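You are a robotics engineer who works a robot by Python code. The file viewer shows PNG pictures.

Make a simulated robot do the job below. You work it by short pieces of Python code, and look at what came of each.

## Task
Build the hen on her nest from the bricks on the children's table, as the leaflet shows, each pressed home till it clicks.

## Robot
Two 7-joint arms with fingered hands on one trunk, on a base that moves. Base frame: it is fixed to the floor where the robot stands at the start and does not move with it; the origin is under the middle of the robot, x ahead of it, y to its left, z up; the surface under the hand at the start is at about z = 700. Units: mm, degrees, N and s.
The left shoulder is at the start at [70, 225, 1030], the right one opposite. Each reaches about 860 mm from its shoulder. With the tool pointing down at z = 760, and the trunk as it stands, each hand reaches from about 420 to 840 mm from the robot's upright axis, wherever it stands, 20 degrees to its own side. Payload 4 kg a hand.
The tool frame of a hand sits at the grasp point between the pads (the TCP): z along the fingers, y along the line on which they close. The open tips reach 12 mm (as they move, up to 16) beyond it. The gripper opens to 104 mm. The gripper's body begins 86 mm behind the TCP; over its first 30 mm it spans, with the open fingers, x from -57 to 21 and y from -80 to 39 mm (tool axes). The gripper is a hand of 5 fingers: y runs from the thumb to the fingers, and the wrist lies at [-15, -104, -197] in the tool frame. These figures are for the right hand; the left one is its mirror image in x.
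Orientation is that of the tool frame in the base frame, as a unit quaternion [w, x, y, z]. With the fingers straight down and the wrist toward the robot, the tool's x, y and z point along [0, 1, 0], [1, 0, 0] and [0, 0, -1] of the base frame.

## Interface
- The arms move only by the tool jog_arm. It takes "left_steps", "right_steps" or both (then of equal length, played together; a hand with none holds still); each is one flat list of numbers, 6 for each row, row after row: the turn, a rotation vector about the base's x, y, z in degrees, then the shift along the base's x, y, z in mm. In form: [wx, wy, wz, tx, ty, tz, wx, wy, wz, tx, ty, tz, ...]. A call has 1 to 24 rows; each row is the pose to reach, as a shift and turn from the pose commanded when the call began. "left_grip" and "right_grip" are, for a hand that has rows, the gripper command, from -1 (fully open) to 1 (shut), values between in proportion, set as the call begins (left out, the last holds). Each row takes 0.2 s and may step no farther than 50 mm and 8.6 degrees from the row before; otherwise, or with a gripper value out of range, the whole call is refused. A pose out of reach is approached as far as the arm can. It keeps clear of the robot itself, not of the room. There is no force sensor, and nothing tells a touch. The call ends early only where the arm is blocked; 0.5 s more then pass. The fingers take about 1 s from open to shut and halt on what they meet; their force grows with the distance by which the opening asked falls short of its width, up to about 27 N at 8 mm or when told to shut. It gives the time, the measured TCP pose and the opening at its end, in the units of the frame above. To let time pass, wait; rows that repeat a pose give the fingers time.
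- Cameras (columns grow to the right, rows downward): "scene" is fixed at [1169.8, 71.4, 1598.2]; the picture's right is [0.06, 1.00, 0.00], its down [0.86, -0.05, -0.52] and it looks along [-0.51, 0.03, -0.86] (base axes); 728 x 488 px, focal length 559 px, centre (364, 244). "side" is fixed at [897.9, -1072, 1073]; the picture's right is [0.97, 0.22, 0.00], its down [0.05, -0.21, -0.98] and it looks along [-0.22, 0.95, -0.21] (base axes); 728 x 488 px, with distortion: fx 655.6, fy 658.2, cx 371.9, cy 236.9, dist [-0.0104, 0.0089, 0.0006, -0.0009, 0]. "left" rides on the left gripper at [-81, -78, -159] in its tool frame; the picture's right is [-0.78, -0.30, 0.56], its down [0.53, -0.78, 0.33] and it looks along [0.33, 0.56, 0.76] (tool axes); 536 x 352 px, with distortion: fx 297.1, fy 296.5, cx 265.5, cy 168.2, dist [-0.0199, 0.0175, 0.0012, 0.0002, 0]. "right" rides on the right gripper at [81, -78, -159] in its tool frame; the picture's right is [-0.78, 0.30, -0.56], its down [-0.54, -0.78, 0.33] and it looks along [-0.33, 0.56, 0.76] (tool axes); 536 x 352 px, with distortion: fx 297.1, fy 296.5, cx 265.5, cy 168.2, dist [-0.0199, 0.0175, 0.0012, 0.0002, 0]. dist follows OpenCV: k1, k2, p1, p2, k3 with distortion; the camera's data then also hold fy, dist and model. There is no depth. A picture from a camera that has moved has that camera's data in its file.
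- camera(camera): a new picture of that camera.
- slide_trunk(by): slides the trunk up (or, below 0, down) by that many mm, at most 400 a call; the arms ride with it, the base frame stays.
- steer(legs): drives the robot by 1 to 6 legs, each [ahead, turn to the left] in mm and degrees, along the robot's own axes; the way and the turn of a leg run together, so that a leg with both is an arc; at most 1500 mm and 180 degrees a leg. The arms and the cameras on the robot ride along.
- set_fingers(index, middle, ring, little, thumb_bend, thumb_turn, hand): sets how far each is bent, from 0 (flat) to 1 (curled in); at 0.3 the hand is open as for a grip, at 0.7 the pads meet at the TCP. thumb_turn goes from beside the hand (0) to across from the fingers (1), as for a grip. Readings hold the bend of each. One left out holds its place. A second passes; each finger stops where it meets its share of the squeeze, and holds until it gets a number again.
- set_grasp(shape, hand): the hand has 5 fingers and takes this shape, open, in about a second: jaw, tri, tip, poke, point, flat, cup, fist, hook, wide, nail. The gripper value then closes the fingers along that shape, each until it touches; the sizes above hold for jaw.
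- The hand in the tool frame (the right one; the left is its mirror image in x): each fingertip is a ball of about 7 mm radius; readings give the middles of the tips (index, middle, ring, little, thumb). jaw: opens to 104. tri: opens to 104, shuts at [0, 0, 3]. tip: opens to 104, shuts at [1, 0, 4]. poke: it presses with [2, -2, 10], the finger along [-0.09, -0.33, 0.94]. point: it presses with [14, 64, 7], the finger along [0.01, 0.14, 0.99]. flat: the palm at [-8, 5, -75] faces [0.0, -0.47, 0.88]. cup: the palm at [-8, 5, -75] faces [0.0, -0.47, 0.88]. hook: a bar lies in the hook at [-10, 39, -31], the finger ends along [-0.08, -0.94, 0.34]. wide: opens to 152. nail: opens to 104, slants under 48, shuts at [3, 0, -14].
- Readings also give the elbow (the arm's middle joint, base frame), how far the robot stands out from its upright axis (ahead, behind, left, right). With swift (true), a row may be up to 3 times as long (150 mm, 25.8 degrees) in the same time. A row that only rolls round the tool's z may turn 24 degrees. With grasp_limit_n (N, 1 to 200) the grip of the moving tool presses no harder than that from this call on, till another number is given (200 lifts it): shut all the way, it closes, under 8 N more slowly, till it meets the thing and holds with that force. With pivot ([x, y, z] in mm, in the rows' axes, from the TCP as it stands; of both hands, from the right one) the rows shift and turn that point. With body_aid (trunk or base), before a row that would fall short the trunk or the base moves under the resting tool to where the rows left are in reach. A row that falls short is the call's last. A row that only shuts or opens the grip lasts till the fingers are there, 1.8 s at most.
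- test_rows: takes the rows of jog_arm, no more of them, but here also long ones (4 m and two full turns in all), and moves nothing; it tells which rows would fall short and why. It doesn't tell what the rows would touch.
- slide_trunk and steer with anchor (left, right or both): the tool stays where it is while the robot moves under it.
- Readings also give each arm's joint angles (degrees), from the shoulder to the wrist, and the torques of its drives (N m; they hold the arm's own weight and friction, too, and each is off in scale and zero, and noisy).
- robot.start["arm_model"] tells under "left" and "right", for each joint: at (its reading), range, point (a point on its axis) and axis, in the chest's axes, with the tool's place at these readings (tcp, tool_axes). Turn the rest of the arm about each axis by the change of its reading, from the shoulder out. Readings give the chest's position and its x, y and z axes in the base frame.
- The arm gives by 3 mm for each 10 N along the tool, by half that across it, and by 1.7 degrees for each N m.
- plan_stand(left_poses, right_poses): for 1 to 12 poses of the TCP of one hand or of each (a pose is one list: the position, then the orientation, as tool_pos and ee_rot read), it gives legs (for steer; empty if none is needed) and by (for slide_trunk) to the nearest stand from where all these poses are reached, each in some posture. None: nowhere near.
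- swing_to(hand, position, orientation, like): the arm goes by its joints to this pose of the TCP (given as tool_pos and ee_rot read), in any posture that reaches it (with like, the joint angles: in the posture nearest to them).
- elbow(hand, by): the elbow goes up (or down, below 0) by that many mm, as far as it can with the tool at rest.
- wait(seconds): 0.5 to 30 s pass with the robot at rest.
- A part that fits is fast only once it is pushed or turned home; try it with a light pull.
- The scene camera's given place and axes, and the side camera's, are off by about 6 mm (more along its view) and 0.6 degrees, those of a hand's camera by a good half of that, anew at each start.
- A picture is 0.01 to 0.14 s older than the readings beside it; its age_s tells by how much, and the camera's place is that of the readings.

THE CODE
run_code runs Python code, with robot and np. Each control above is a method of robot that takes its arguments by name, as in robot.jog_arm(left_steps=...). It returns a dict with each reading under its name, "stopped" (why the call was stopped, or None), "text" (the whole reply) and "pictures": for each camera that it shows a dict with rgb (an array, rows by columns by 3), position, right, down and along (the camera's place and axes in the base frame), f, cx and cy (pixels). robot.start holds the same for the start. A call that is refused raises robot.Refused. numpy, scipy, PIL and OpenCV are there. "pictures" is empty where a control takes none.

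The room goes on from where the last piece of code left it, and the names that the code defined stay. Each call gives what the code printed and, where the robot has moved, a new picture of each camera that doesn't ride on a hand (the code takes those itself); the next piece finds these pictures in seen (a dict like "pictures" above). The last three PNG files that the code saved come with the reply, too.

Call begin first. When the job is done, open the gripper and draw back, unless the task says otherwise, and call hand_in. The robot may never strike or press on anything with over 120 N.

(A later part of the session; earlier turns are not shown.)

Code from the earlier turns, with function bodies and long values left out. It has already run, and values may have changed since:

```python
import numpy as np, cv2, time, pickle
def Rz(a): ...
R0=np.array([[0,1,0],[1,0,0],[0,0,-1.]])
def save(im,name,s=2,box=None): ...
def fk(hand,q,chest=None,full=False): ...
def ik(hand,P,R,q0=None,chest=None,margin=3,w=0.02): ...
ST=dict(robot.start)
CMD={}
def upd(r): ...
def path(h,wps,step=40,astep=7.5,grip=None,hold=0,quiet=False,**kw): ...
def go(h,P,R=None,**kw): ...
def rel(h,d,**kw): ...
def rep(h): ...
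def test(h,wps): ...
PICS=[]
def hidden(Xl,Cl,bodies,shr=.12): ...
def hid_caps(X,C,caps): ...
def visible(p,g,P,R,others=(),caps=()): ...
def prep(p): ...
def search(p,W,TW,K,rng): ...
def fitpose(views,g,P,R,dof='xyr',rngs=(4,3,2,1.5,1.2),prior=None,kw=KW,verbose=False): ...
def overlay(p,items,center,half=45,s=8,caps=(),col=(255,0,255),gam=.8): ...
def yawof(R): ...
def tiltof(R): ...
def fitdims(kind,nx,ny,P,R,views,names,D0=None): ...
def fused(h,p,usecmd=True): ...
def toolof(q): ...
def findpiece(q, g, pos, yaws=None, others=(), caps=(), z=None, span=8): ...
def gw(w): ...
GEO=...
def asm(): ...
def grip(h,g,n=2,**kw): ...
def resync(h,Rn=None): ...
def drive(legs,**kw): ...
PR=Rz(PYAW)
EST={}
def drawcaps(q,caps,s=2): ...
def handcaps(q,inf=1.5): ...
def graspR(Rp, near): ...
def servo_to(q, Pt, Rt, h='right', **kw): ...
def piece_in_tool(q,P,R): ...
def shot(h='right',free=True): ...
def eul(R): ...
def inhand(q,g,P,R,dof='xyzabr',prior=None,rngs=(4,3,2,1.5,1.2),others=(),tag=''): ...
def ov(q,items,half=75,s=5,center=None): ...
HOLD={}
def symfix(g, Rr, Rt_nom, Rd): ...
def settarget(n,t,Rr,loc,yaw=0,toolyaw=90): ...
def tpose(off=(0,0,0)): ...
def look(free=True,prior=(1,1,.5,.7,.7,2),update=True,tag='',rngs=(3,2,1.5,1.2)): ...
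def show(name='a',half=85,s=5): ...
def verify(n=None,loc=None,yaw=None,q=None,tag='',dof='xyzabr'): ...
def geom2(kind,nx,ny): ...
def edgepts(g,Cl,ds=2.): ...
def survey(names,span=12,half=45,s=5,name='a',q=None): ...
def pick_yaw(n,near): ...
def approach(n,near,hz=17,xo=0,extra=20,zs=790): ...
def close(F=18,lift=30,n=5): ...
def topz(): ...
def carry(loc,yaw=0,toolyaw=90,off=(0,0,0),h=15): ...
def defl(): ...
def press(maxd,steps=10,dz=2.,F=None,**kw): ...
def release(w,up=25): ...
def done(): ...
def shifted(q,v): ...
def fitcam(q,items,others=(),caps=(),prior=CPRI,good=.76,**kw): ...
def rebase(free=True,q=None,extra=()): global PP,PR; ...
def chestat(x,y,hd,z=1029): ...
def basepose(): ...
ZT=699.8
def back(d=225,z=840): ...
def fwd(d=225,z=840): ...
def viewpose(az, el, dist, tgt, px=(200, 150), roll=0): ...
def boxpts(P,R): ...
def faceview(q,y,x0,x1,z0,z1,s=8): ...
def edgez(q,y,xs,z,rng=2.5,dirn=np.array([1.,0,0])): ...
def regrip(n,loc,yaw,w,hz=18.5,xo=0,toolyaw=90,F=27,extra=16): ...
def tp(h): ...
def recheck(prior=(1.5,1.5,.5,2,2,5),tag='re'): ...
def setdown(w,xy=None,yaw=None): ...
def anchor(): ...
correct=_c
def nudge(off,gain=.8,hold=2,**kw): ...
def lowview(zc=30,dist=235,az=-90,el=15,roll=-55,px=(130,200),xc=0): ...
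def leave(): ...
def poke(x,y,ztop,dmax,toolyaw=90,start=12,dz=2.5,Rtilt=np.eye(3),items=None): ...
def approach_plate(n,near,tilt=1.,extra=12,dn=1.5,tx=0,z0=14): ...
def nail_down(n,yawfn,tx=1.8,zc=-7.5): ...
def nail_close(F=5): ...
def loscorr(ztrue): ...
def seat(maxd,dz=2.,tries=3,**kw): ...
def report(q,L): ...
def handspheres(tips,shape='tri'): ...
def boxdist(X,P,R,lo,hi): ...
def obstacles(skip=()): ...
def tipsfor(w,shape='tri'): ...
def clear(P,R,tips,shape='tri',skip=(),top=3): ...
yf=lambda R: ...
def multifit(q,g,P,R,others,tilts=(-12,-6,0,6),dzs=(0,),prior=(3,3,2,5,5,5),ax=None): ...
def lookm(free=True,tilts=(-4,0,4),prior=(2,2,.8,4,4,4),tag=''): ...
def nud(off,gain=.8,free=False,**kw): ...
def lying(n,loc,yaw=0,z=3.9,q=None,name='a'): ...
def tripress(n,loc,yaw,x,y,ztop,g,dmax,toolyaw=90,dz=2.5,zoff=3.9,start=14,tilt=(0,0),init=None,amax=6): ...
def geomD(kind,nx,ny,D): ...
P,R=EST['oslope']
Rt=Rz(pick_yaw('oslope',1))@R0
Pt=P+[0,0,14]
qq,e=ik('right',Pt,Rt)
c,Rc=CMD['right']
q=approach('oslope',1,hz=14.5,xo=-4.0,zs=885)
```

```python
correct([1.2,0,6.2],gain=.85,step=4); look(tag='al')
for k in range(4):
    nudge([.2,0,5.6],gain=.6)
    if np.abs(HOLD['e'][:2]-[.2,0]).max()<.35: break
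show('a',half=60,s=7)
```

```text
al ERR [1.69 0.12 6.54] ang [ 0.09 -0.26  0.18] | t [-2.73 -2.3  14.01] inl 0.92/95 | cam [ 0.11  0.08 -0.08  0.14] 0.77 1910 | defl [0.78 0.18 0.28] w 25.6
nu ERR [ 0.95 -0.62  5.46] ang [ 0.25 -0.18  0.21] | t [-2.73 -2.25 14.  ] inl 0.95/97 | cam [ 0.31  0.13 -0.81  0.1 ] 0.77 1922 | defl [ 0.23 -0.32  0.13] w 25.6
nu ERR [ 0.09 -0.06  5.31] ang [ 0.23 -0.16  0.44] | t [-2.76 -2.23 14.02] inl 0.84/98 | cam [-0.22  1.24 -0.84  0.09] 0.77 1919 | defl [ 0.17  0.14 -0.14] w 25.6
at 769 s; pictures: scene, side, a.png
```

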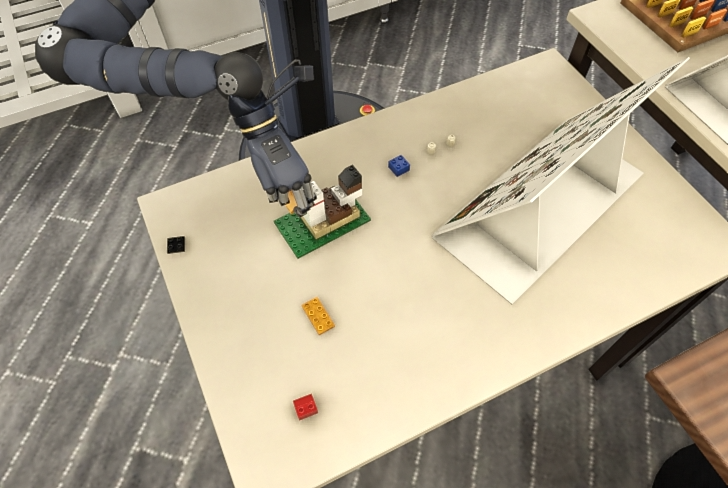

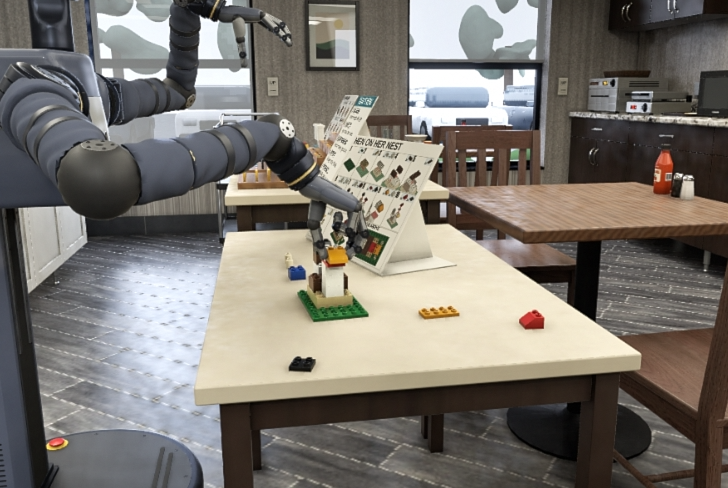

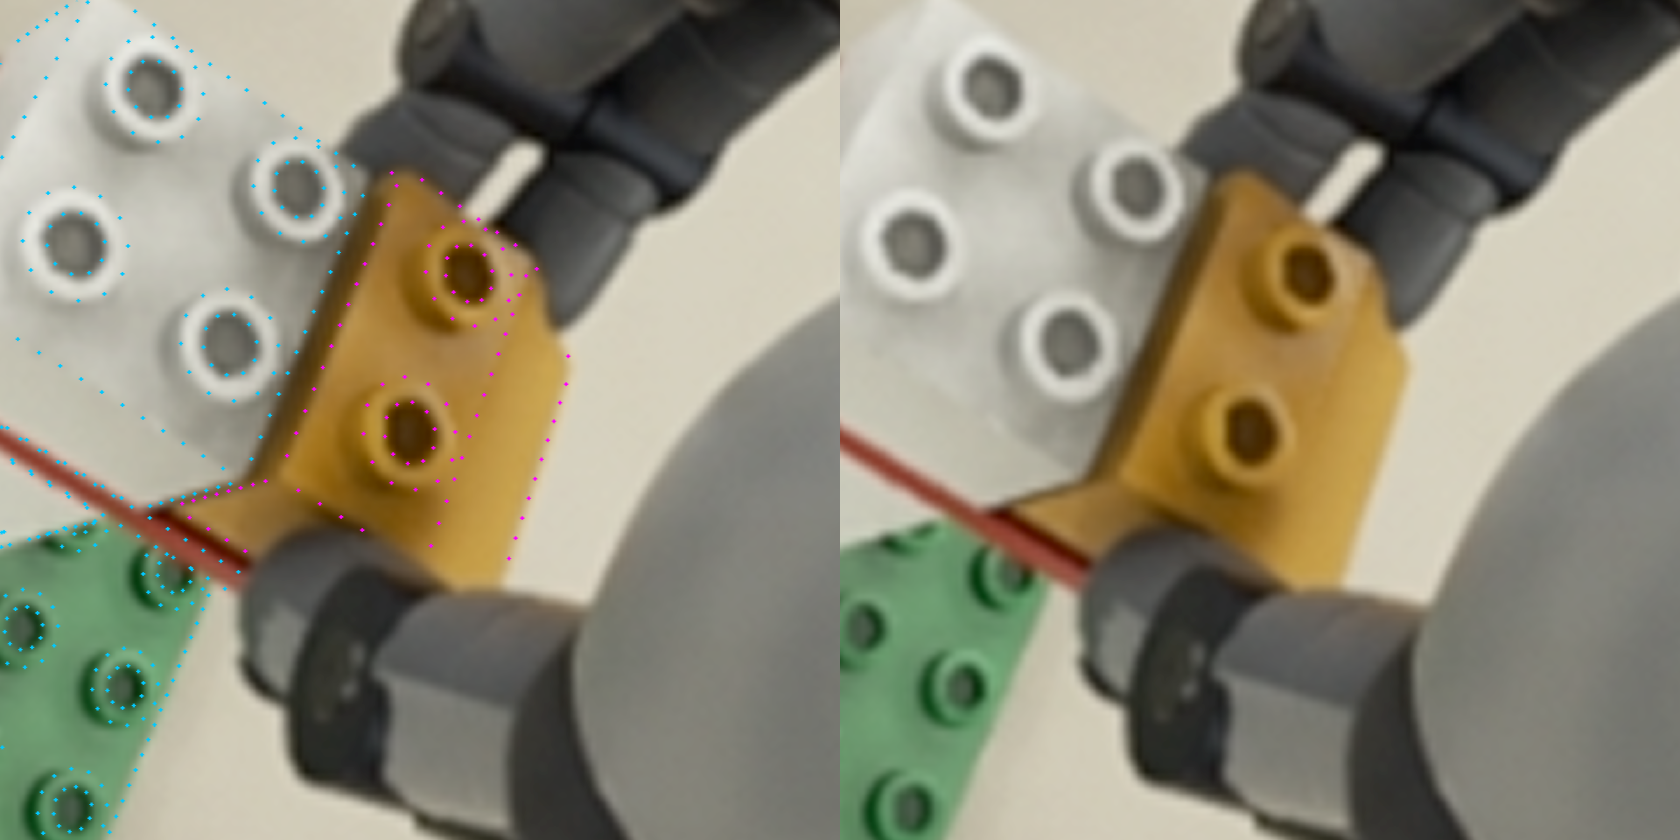

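```python
ok=seat(5.2,dz=1.3,prior=(1,1,.5,1.5,1.5,2)); print(ok)
show('b',half=60,s=7)
```

```text
pr ERR [-0.5  -0.46  4.63] ang [-0.21  0.22 -0.04] | t [-2.66 -2.43 14.01] inl 0.84/102 | cam [-0.57  0.68  0.24 -0.07] 0.77 1892 | defl [-0.25  0.49  0.47] w 25.6
pr ERR [-0.44 -0.37  4.46] ang [-0.13  0.2   0.24] | t [-2.74 -2.44 13.94] inl 0.84/99 | cam [-0.57  0.67  0.24 -0.08] 0.77 1883 | defl [-0.18  0.55  1.54] w 25.6
pr ERR [-0.37 -0.24  3.97] ang [-0.17  0.57 -0.  ] | t [-2.81 -2.38 13.98] inl 0.84/97 | cam [-0.45  0.19 -0.68 -0.07] 0.76 1891 | defl [-0.13  0.57  2.38] w 25.6
pr ERR [-0.31 -0.1   3.56] ang [0.06 0.92 0.18] | t [-2.87 -2.33 13.95] inl 0.86/98 | cam [-0.07  0.13 -0.06 -0.06] 0.77 1885 | defl [-0.05  0.61  3.24] w 25.6
pr ERR [-0.25  0.06  2.32] ang [0.2  1.04 0.48] | t [-2.93 -2.21 13.97] inl 0.76/104 | cam [-0.18  1.31 -0.84 -0.07] 0.76 1916 | defl [-0.03  0.62  3.33] w 25.7
pr ERR [-0.45 -0.04  0.95] ang [-0.18 -0.47  0.07] | t [-2.76 -2.29 13.89] inl 0.65/96 | cam [-1.2   0.93 -0.29 -0.08] 0.76 1909 | defl [-0.05  0.64  3.18] w 25.7
pr ERR [-0.44 -0.01  0.86] ang [ 0.08 -0.44  0.06] | t [-2.81 -2.26 13.81] inl 0.67/94 | cam [-1.24  0.91 -0.25 -0.04] 0.75 1904 | defl [-0.08  0.67  4.31] w 25.8
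pr ERR [-0.24  0.16  0.58] ang [ 0.37 -0.6  -0.08] | t [-3.13 -2.21 13.75] inl 0.73/99 | cam [-0.88  0.84 -0.16 -0.05] 0.77 1870 | defl [-0.06  0.82  5.27] w 25.9
True
at 772 s; pictures: scene, side, b.png
```

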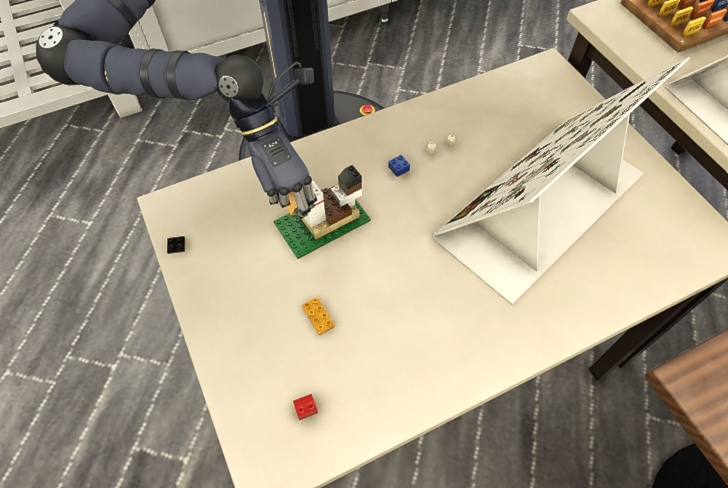

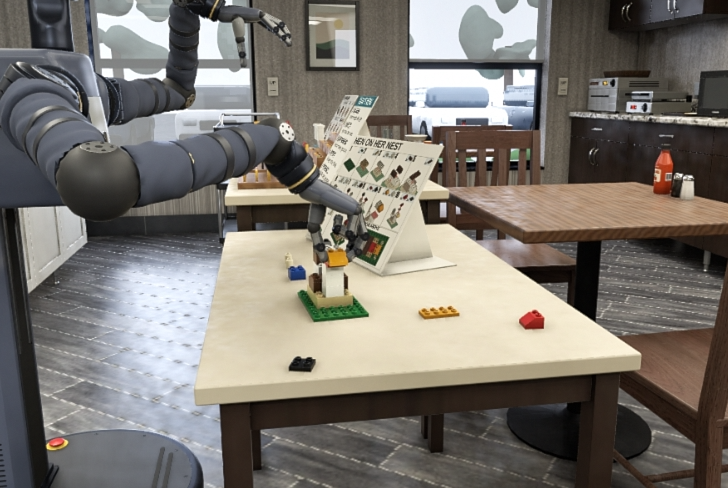

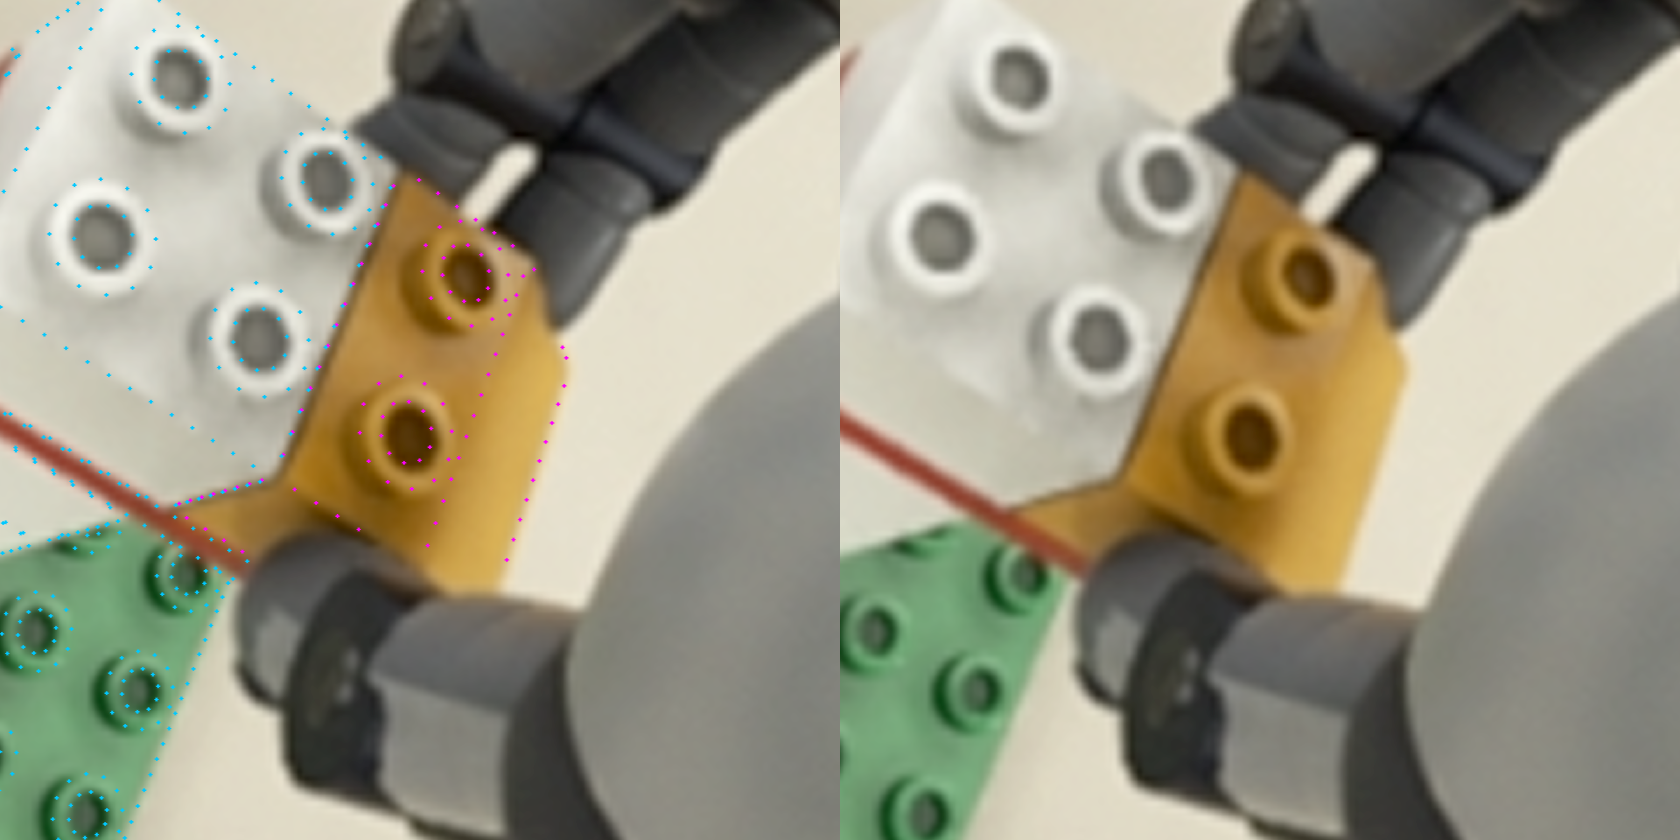

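```python
rel('right',[0,0,-1.2],quiet=True); look(free=False,tag='pr')
release(50); done(); rebase()
Pv,Rv=viewpose(-90,13,250,[5,0,75],(130,200),-55)
print(Pv,clear(Pv,Rv,tipsfor(5),top=4))
c=CMD['right'][0]; go('right',[c[0],c[1],875],quiet=True); grip('right',.95,n=4)
q=lowview(zc=75,xc=5,dist=250,el=13)
im=faceview(q,-16,-95,80,20,130,s=8); save(im,'c',1)
report(q,[('oslope bot',-15.85,34,46,89.6),('oslope bot2',-15.85,50,62,89.6),('oslope top',-15.85,34,46,108.8),('wD top',-15.85,2,30,108.8),('wD bot',-15.85,2,30,89.6),('rplate bot',-15.85,2,30,83.2),('kslope bot',-15.85,-78,-50,83.2),('kslope top',-15.85,-78,-66,102.4),('b22 bot',-15.85,-78,-50,64)])
```

```text
pr ERR [-0.04  0.36  0.13] ang [ 0.54 -0.52 -0.03] | t [-3.2  -2.02 13.83] inl 0.79/99 | cam [ 0.37  1.03 -0.03 -0.02] 0.75 1874 | defl [0.03 0.71 6.09] w 26.6
 oslope 6dof [ 0.01 -0.04 -0.01] [-0.42 -0.75 -0.17] inl 0.76 | z only -0.02 inl 0.79 | cam [-0.14  0.56 -0.17 -0.01] 0.78
plate [569.3   17.69 699.2 ] -60.71 0.78 [-0.21  0.52 -0.21  0.02 -0.14 -0.02]
[549.32 -69.94 842.75] [(43.1, 'oslope', 'f0'), (49.4, 'wD', 'f0'), (58.3, 'rplate', 'f0'), (67.5, 'wC', 'f0')]
{'n': 1720, 'inl': 0.61, 'd': array([ 1.29, -0.12, -1.25,  0.19, -0.03,  0.42]), 'sd': array([0.16, 0.1 , 0.09, 0.04, 0.05, 0.08])}
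oslope bot med 0.13 [ 0.3  0.3 -0.   0.3 -0.   0.   0.3 -0.   0.1  0.1  0.1] 46
oslope bot2 med 0.11 [ 0.2  0.1 -0.   0.1  0.1  0.2  0.1  0.1  0.2  0.2  0.1] 45
oslope top med 0.76 [-0.2 -0.4  0.8  0.9  0.8  0.8  0.8  0.8 -0.3 -0.2 -0.4] 53
wD top med 0.54 [-0.   0.8  0.6  0.7 -0.  -0.1 -0.2  0.6  0.5  0.8 -0.2] 26
wD bot med 0.00 [-0.   0.1  0.   0.1  0.  -0.1 -0.  -0.   0.   0.  -0.1] 86
rplate bot med 0.56 [0.7 0.6 0.5 0.6 0.5 0.5 0.5 0.6 0.5 0.6 0.8] 91
kslope bot med 0.26 [0.1 0.3 0.3 0.1 0.3 0.2 0.4 0.3 0.2 0.2 0.5] 48
kslope top med 0.42 [-0.9 -0.7 -0.8 -0.8 -0.8  0.4  0.5  0.5  0.5  0.7  0.8] 73
b22 bot med 0.09 [ 0.   0.   0.  -0.1  0.1  0.1  0.2  0.2  0.2  0.1  0.2] 105
at 783 s; pictures: scene, side, a.png, c.png
```

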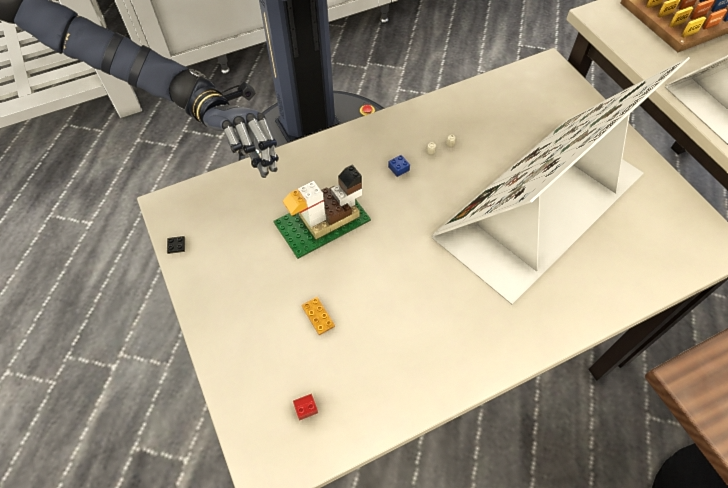

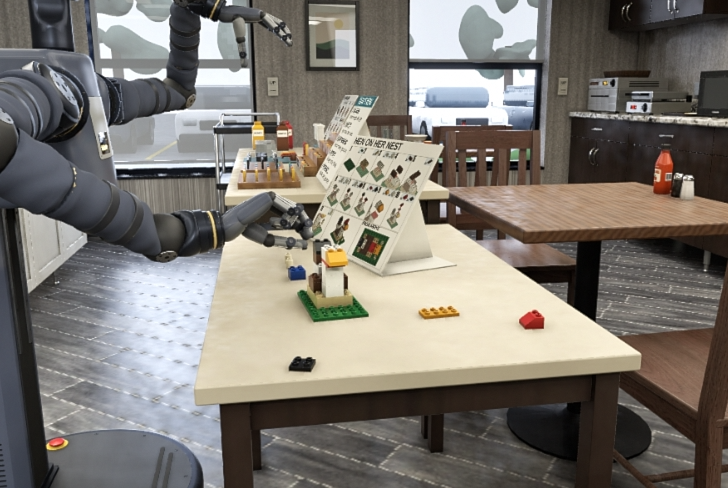

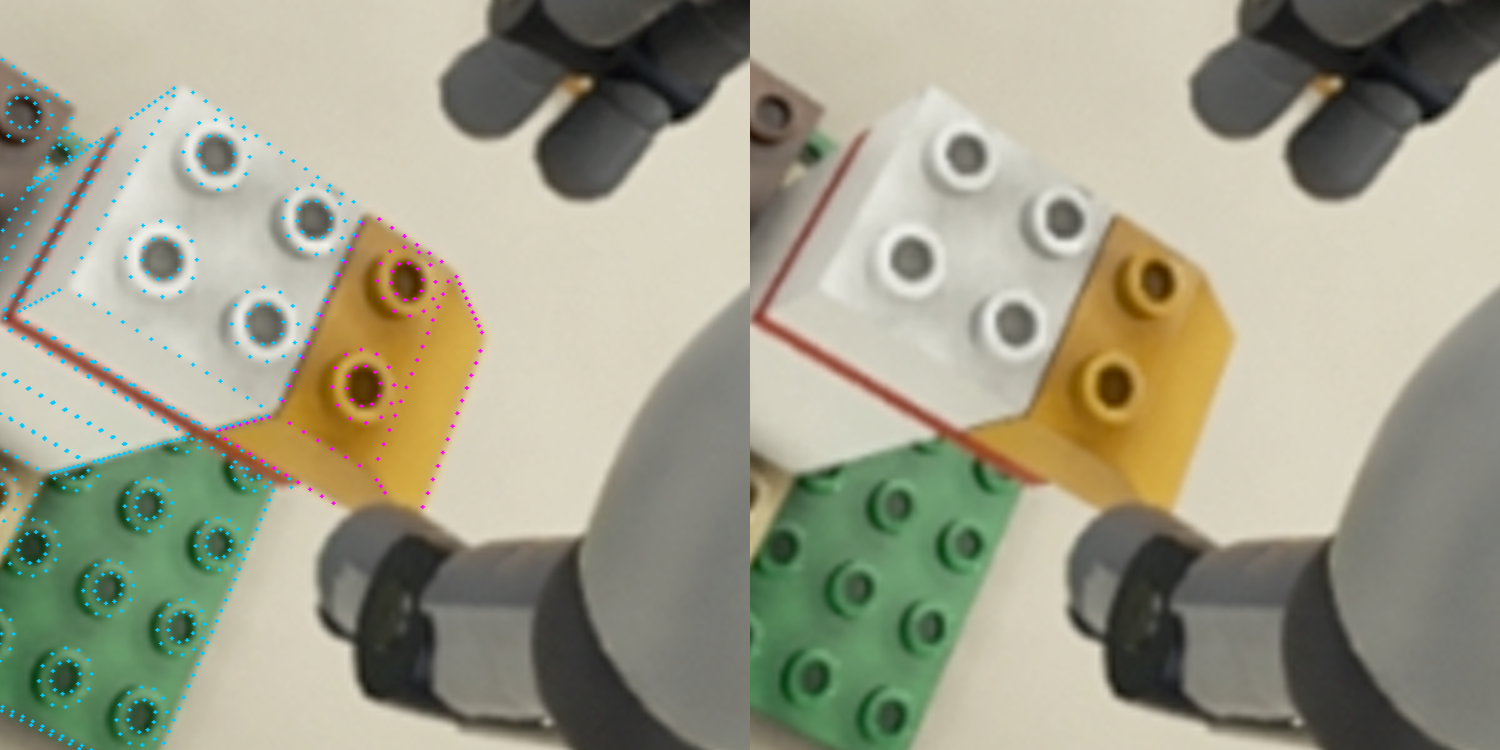

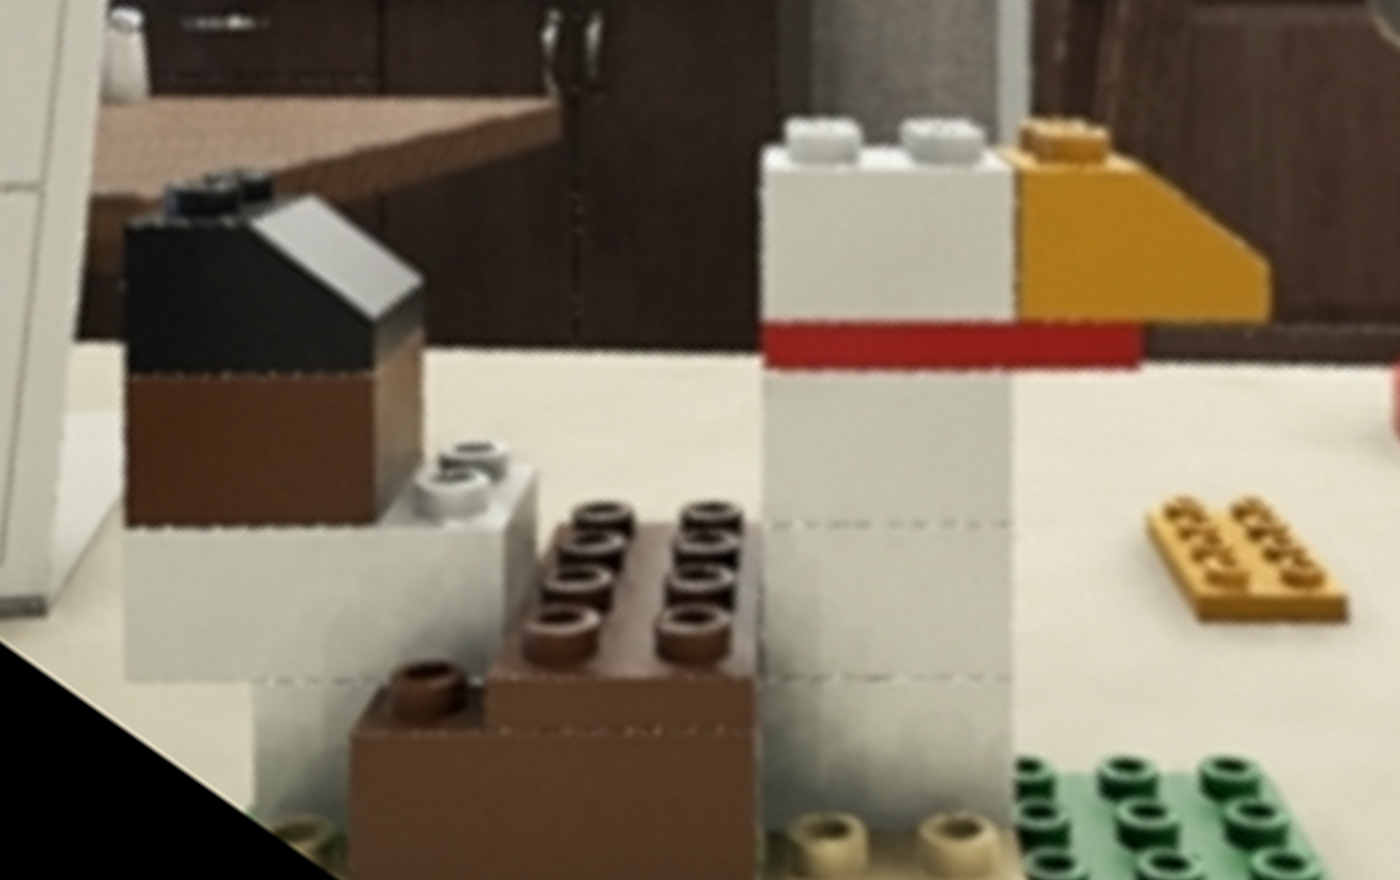

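```python
save(PICS[4],'b',4,box=(60,60,330,352))
leave()
upd(robot.elbow(hand='right',by=60)); resync('right'); rep('right')
upd(robot.set_grasp(shape='nail',hand='right')); 
P,R=EST['kplate']; yf=lambda R:(yawof(R)-5+45)%90-45+5
Rt=Rz(yf(R))@R0; print(yf(R), test('right',[(np.array([P[0],P[1],880]),Rt),(P-[0,0,7],Rt)])[:100])
go('right',[P[0],P[1],CMD['right'][0][2]],Rt,grip=gw(44),quiet=True); go('right',[P[0],P[1],ZT+30],Rt,step=20,quiet=True,hold=1)
q=survey(['kplate'],span=6,name='c'); print(q['tips'],ST['right_width'],ST['right_shape'])
nail_down('kplate',yf)
q=HOLD['q'];save(np.hstack([ov(q,[(GEO['kplate'],HOLD['P'],HOLD['R'])],half=85),overlay(q,[],HOLD['P']+[0,0,10],85,5)]),'a',1)
```

```text
right t=787.0 pos [549.4 -69.5 881.9] err [ 0.4  -0.49 -0.2 ] rot err [ 0.03 -0.07  0.  ] w 1.9 q [67.4, 75.4, -59.6, 127.9, 64.6, -73.6, 46.4]
4.577162077660773 every row is in reach
right fingertips at the last pose, as now bent (base frame): [[665.0, -250.0, 
kplate [ 606.18 -253.13  699.8 ] 5.8 inl 0.70 162
[[  0.7  28.9 -14.7]
 [ -9.3  -3.7 -47.1]
 [-25.5  -6.6 -54.9]
 [-36.1  -7.9 -62.3]
 [  1.6 -30.5 -15.1]] 44.2 nail
 in tool [-0.33 -1.03 29.89] [-0.01 -0.27  0.85] | world [ 606.2  -253.12  699.8 ] [-0.    0.    5.57] n 163 inl 0.70 sd [0.1 0.1 0.5]
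 in tool [ 2.03 -0.35  6.56] [ 0.12  0.12 -0.42] | world [ 606.65 -253.93  699.8 ] [-0.    0.    4.89] n 161 inl 0.66 sd [0.09 0.09 0.44]
 in tool [ 1.36 -0.96 -2.54] [ 0.09  0.09 -0.38] | world [ 606.77 -253.44  699.8 ] [-0.    0.    4.78] n 138 inl 0.62 sd [0.1  0.1  0.53]
 in tool [ 1.13  0.71 -6.34] [ 0.04 -0.13  0.03] | world [ 606.25 -253.48  699.8 ] [-0.    0.    4.67] n 130 inl 0.64 sd [0.1  0.13 0.54]
tip heights [8.3  8.83] defl 1.4462964047472724
at 795 s; pictures: scene, side, b.png, c.png, a.png
```

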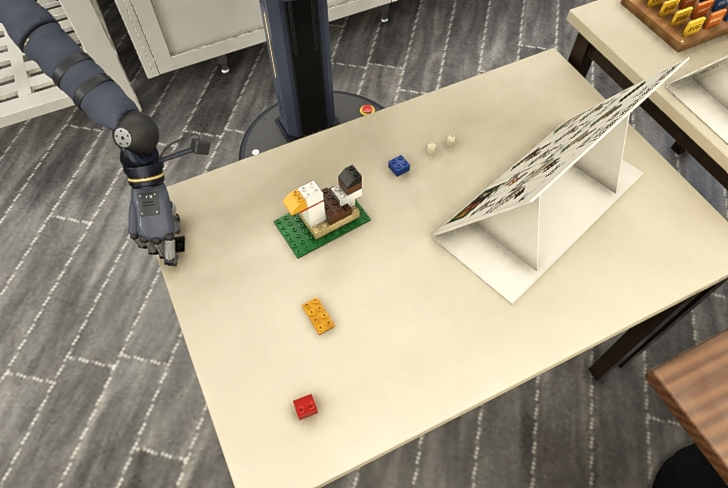

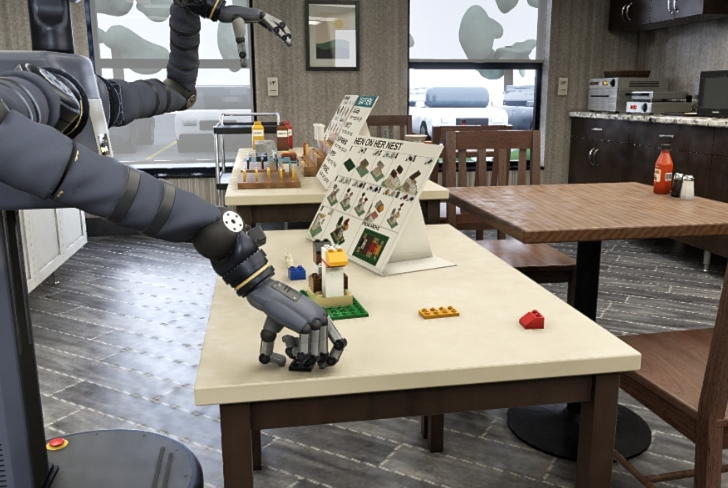

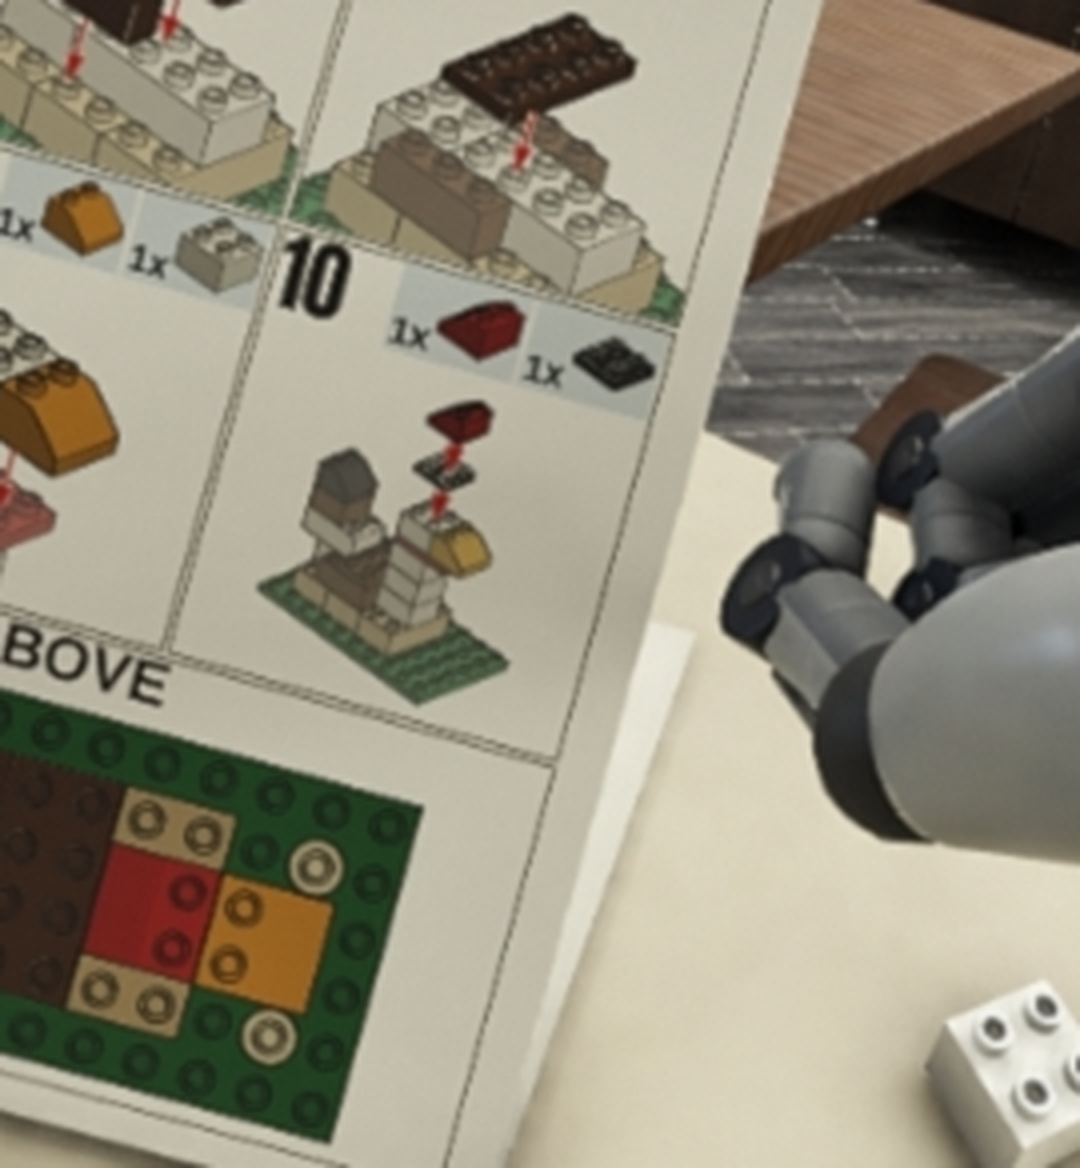

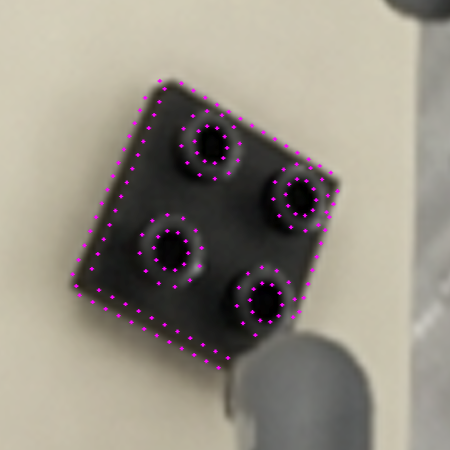

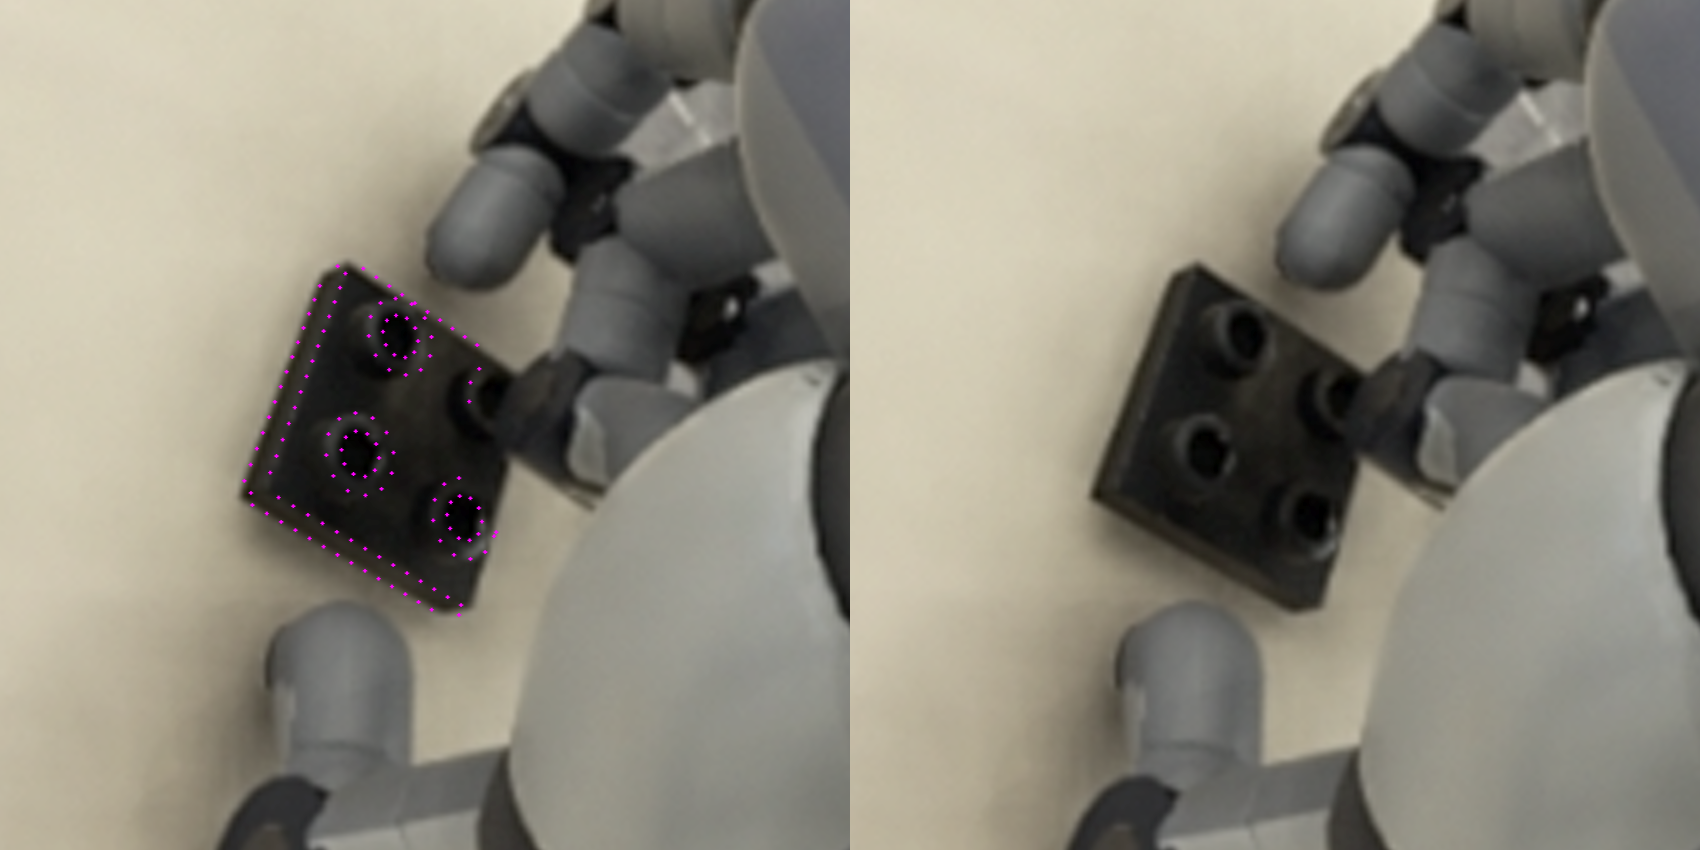

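```python
r=grip('right',1,n=8,grasp_limit_n=5); q=shot(free=False); print(r['right_width'],q['tips'][[0,4]].ravel())
def handfit(tag='',dys=(0,),tilts=(-6,0,6),dzs=(0,),prior=(2,2,1.5,4,4,5),free=True):
    q=shot(free=free); Pt,Rt=toolof(q); g=GEO[HOLD['n']]; res=[]
    for dy in dys: res+=multifit(q,g,Pt+Rt@(HOLD['t']+[0,dy,0]),Rt@HOLD['Rr'],(),tilts=tilts,dzs=dzs,prior=prior,ax=Rt[:,1])
    s,inl,n,P,R=sorted(res,key=lambda r:-r[0]/r[2])[0]; t,Rr=piece_in_tool(q,P,R); HOLD.update(t=t,Rr=Rr,q=q,P=P,R=R)
    print(tag,'t',t,eul(R0@Rr),'world',P,eul(R),'inl %.2f/%d'%(inl,n),'w',ST['right_width'],q['tips'][[0,4]].ravel())
    q2=dict(q); q2['rgb']=(255*(q['rgb']/255.)**.7).astype('u1')
    save(np.hstack([ov(q2,[(g,P,R)],half=55,s=7),overlay(q2,[],P+[0,0,10],55,7)]),'b',1)
HOLD['tz0']=None
handfit('closed',dys=(0,-2,-4,-6),tilts=(0,),prior=(2,2,.7,2,2,4),free=False)
rel('right',[0,0,13],step=6.5,quiet=True,hold=1)
handfit('lifted',dys=(0,),dzs=(0,3))
```

```text
26.9 [  2.1  19.1 -14.    1.8 -23.1 -14.6]
closed t [ 1.47 -3.47 -6.47] [ 0.98 -0.92  1.18] world [ 601.62 -253.51  699.57] [ 0.98 -0.58  5.94] inl 0.65/82 w 26.9 [  2.1  19.1 -14.    1.8 -23.1 -14.6]
lifted t [ 2.43 -2.5  -6.42] [-1.08 -5.01  2.28] world [ 603.32 -253.55  711.38] [-0.76 -4.89  6.99] inl 0.76/89 w 26.2 [  1.8  19.6 -14.    1.8 -23.1 -14.6]
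at 798 s; pictures: scene, side, b.png
```

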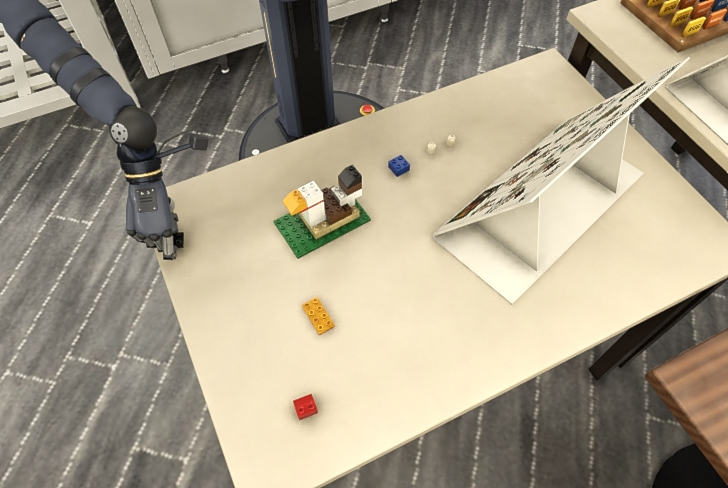

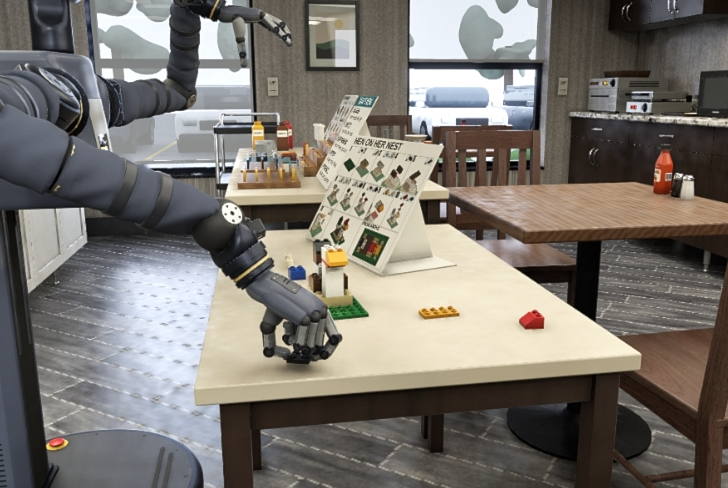

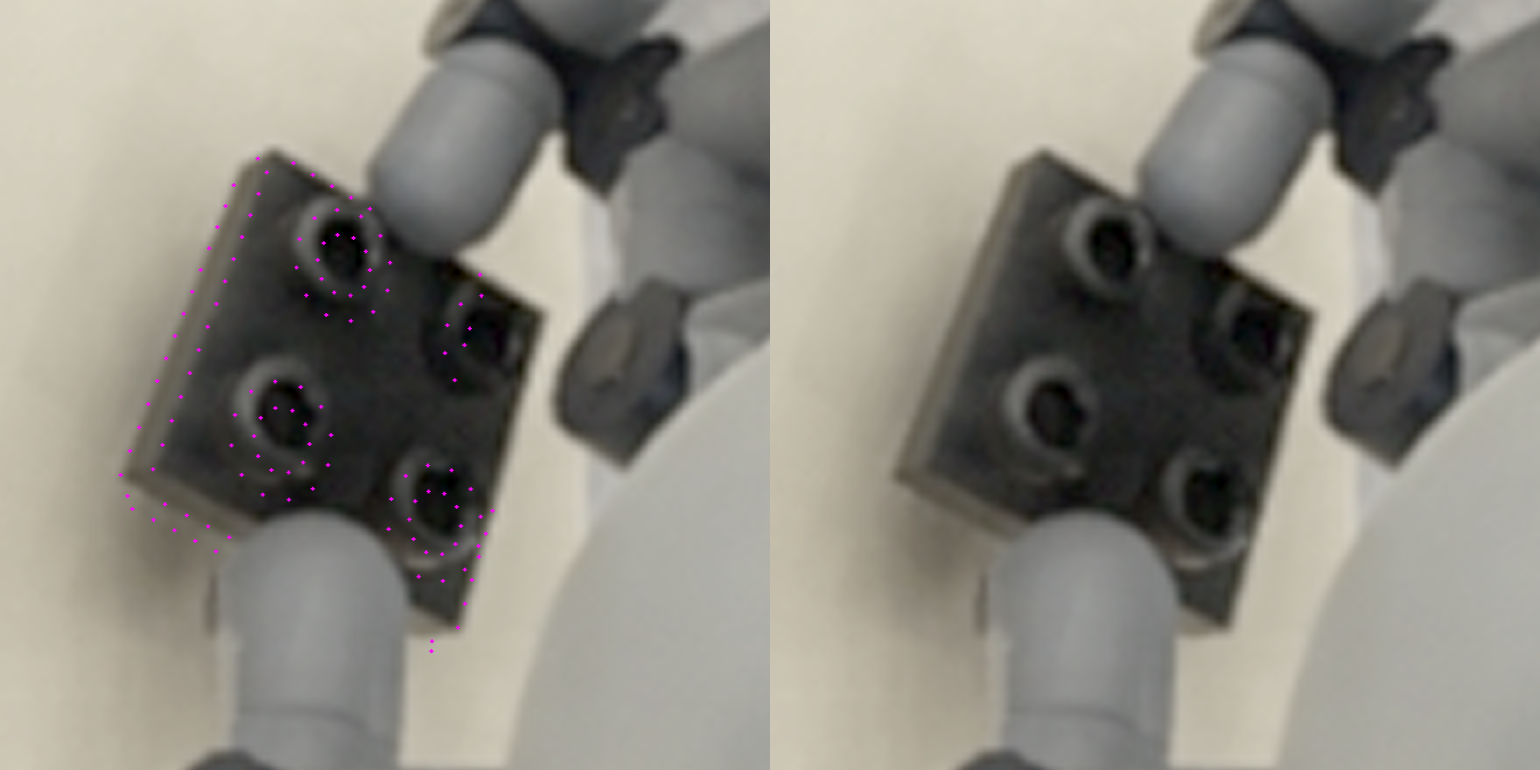

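```python
q=HOLD['q']; Pt,Rt=toolof(q); g=GEO['kplate']; res=[]
for t0 in([0.5,-1,-3],[1,-1,-4.5],[1.5,-1,-6],[0,0,-2]):
    res+=multifit(q,g,Pt+Rt@t0,Rt@R0.T,(),tilts=(-5,0,5),prior=(2,2,1.5,4,4,5),ax=Rt[:,1])
res.sort(key=lambda r:-r[0])
for s,i,n,P,R in res: t,Rr=piece_in_tool(q,P,R); print(round(s,1),round(i,2),n,t,eul(R0@Rr))
P,R=res[0][3:]; t,Rr=piece_in_tool(q,P,R); HOLD.update(t=t,Rr=Rr,P=P,R=R)
q2=dict(q); q2['rgb']=(255*(q['rgb']/255.)**.7).astype('u1')
save(np.hstack([ov(q2,[(g,P,R)],half=55,s=7),overlay(q2,[],P+[0,0,10],55,7)]),'b',1)
```

```text
60.3 0.77 124 [ 0.41 -0.04 -2.88] [-3.17 -0.26  0.73]
59.6 0.78 122 [ 0.17  0.18 -2.52] [-3.4  -0.49  0.78]
59.5 0.78 123 [ 0.66 -0.25 -3.29] [-2.96 -0.2   0.77]
59.5 0.77 123 [ 0.52 -0.1  -3.01] [-2.91 -0.27  0.85]
59.4 0.8 124 [ 1.05 -0.64 -3.88] [-2.55  0.27  0.59]
59.2 0.78 123 [ 0.82 -0.37 -3.48] [-2.6  -0.05  0.82]
59.2 0.79 123 [ 0.68 -0.23 -3.2 ] [-2.55 -0.1   0.9 ]
59.1 0.76 123 [ 0.43 -0.   -2.82] [-2.82 -0.31  0.92]
59.1 0.77 122 [ 0.28  0.12 -2.65] [-3.16 -0.49  0.88]
58.5 0.79 123 [ 1.01 -0.52 -3.7 ] [-2.19  0.12  0.88]
57.8 0.8 123 [ 1.21 -0.73 -4.07] [-2.2   0.25  0.74]
56.3 0.78 123 [ 1.46 -0.94 -4.38] [-1.67  0.48  0.82]
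at 798 s; pictures: b.png
```

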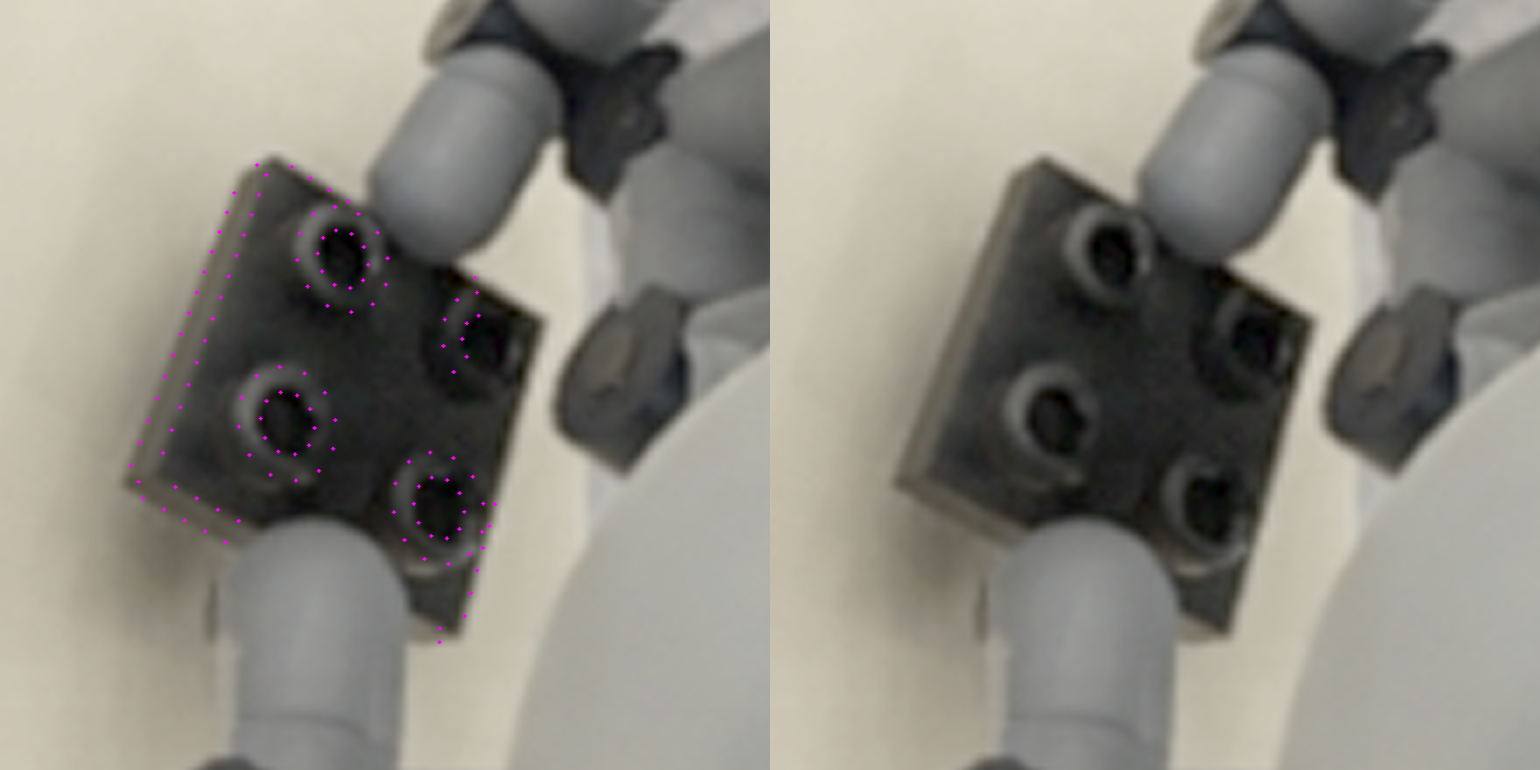

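```python
_mf=multifit
def multifit(*a,**k): return sorted(_mf(*a,**k),key=lambda r:-r[0])
def handfit(tag='',tilts=(-4,0,4),prior=(2,2,.6,4,4,5)):
    q=shot(); Pt,Rt=toolof(q); g=GEO[HOLD['n']]
    s,inl,n,P,R=multifit(q,g,Pt+Rt@HOLD['t'],Rt@HOLD['Rr'],(),tilts=tilts,prior=prior,ax=Rt[:,1])[0]; t,Rr=piece_in_tool(q,P,R); HOLD.update(t=t,Rr=Rr,q=q,P=P,R=R)
    print(tag,'t',t,eul(R0@Rr),'world',P,'score %.0f inl %.2f/%d'%(s,inl,n),'w',ST['right_width'],q['tips'][[0,4]].ravel()); return s
HOLD['t']=np.array([1.05,-.64,-3.9])
Rt=PR@Rz(90)@R0
go('right',[612,-130,725],Rt,step=10,astep=4,quiet=True); s=handfit('moved')
if s>40:
    settarget('kplate',HOLD['t'],HOLD['Rr'],(16,0,108.8),0,90); Pt,Rt=tpose([0,0,22]); print(Pt,eul(Rt@R0)); c=CMD['right'][0]
    path('right',[([c[0],c[1],Pt[2]],Rt),(Pt,Rt)],step=10,quiet=True,hold=1)
    lookm(tag='hover',tilts=(-8,-4,0,4,8)); show('a',half=60,s=7)
```

```text
moved t [ 0.91 -0.52 -3.47] [-3.79 -0.14  0.95] world [ 611.73 -130.    728.65] score 61 inl 0.82/124 w 26.2 [  1.8  19.6 -14.    2.2 -23.4 -13.6]
[577.9    3.38 826.47] [ 3.27  1.93 28.36]
hover ERR [ 0.18 -1.13 20.28] ang [ 2.52 -2.85  0.22] | t [ 0.69 -0.78 -2.86] inl 0.83/127 | cam [-0.13 -0.02 -0.16  0.07] 0.76 | defl [-0.51 -0.28 -0.76] w 26.2
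at 807 s; pictures: scene, side, a.png
```

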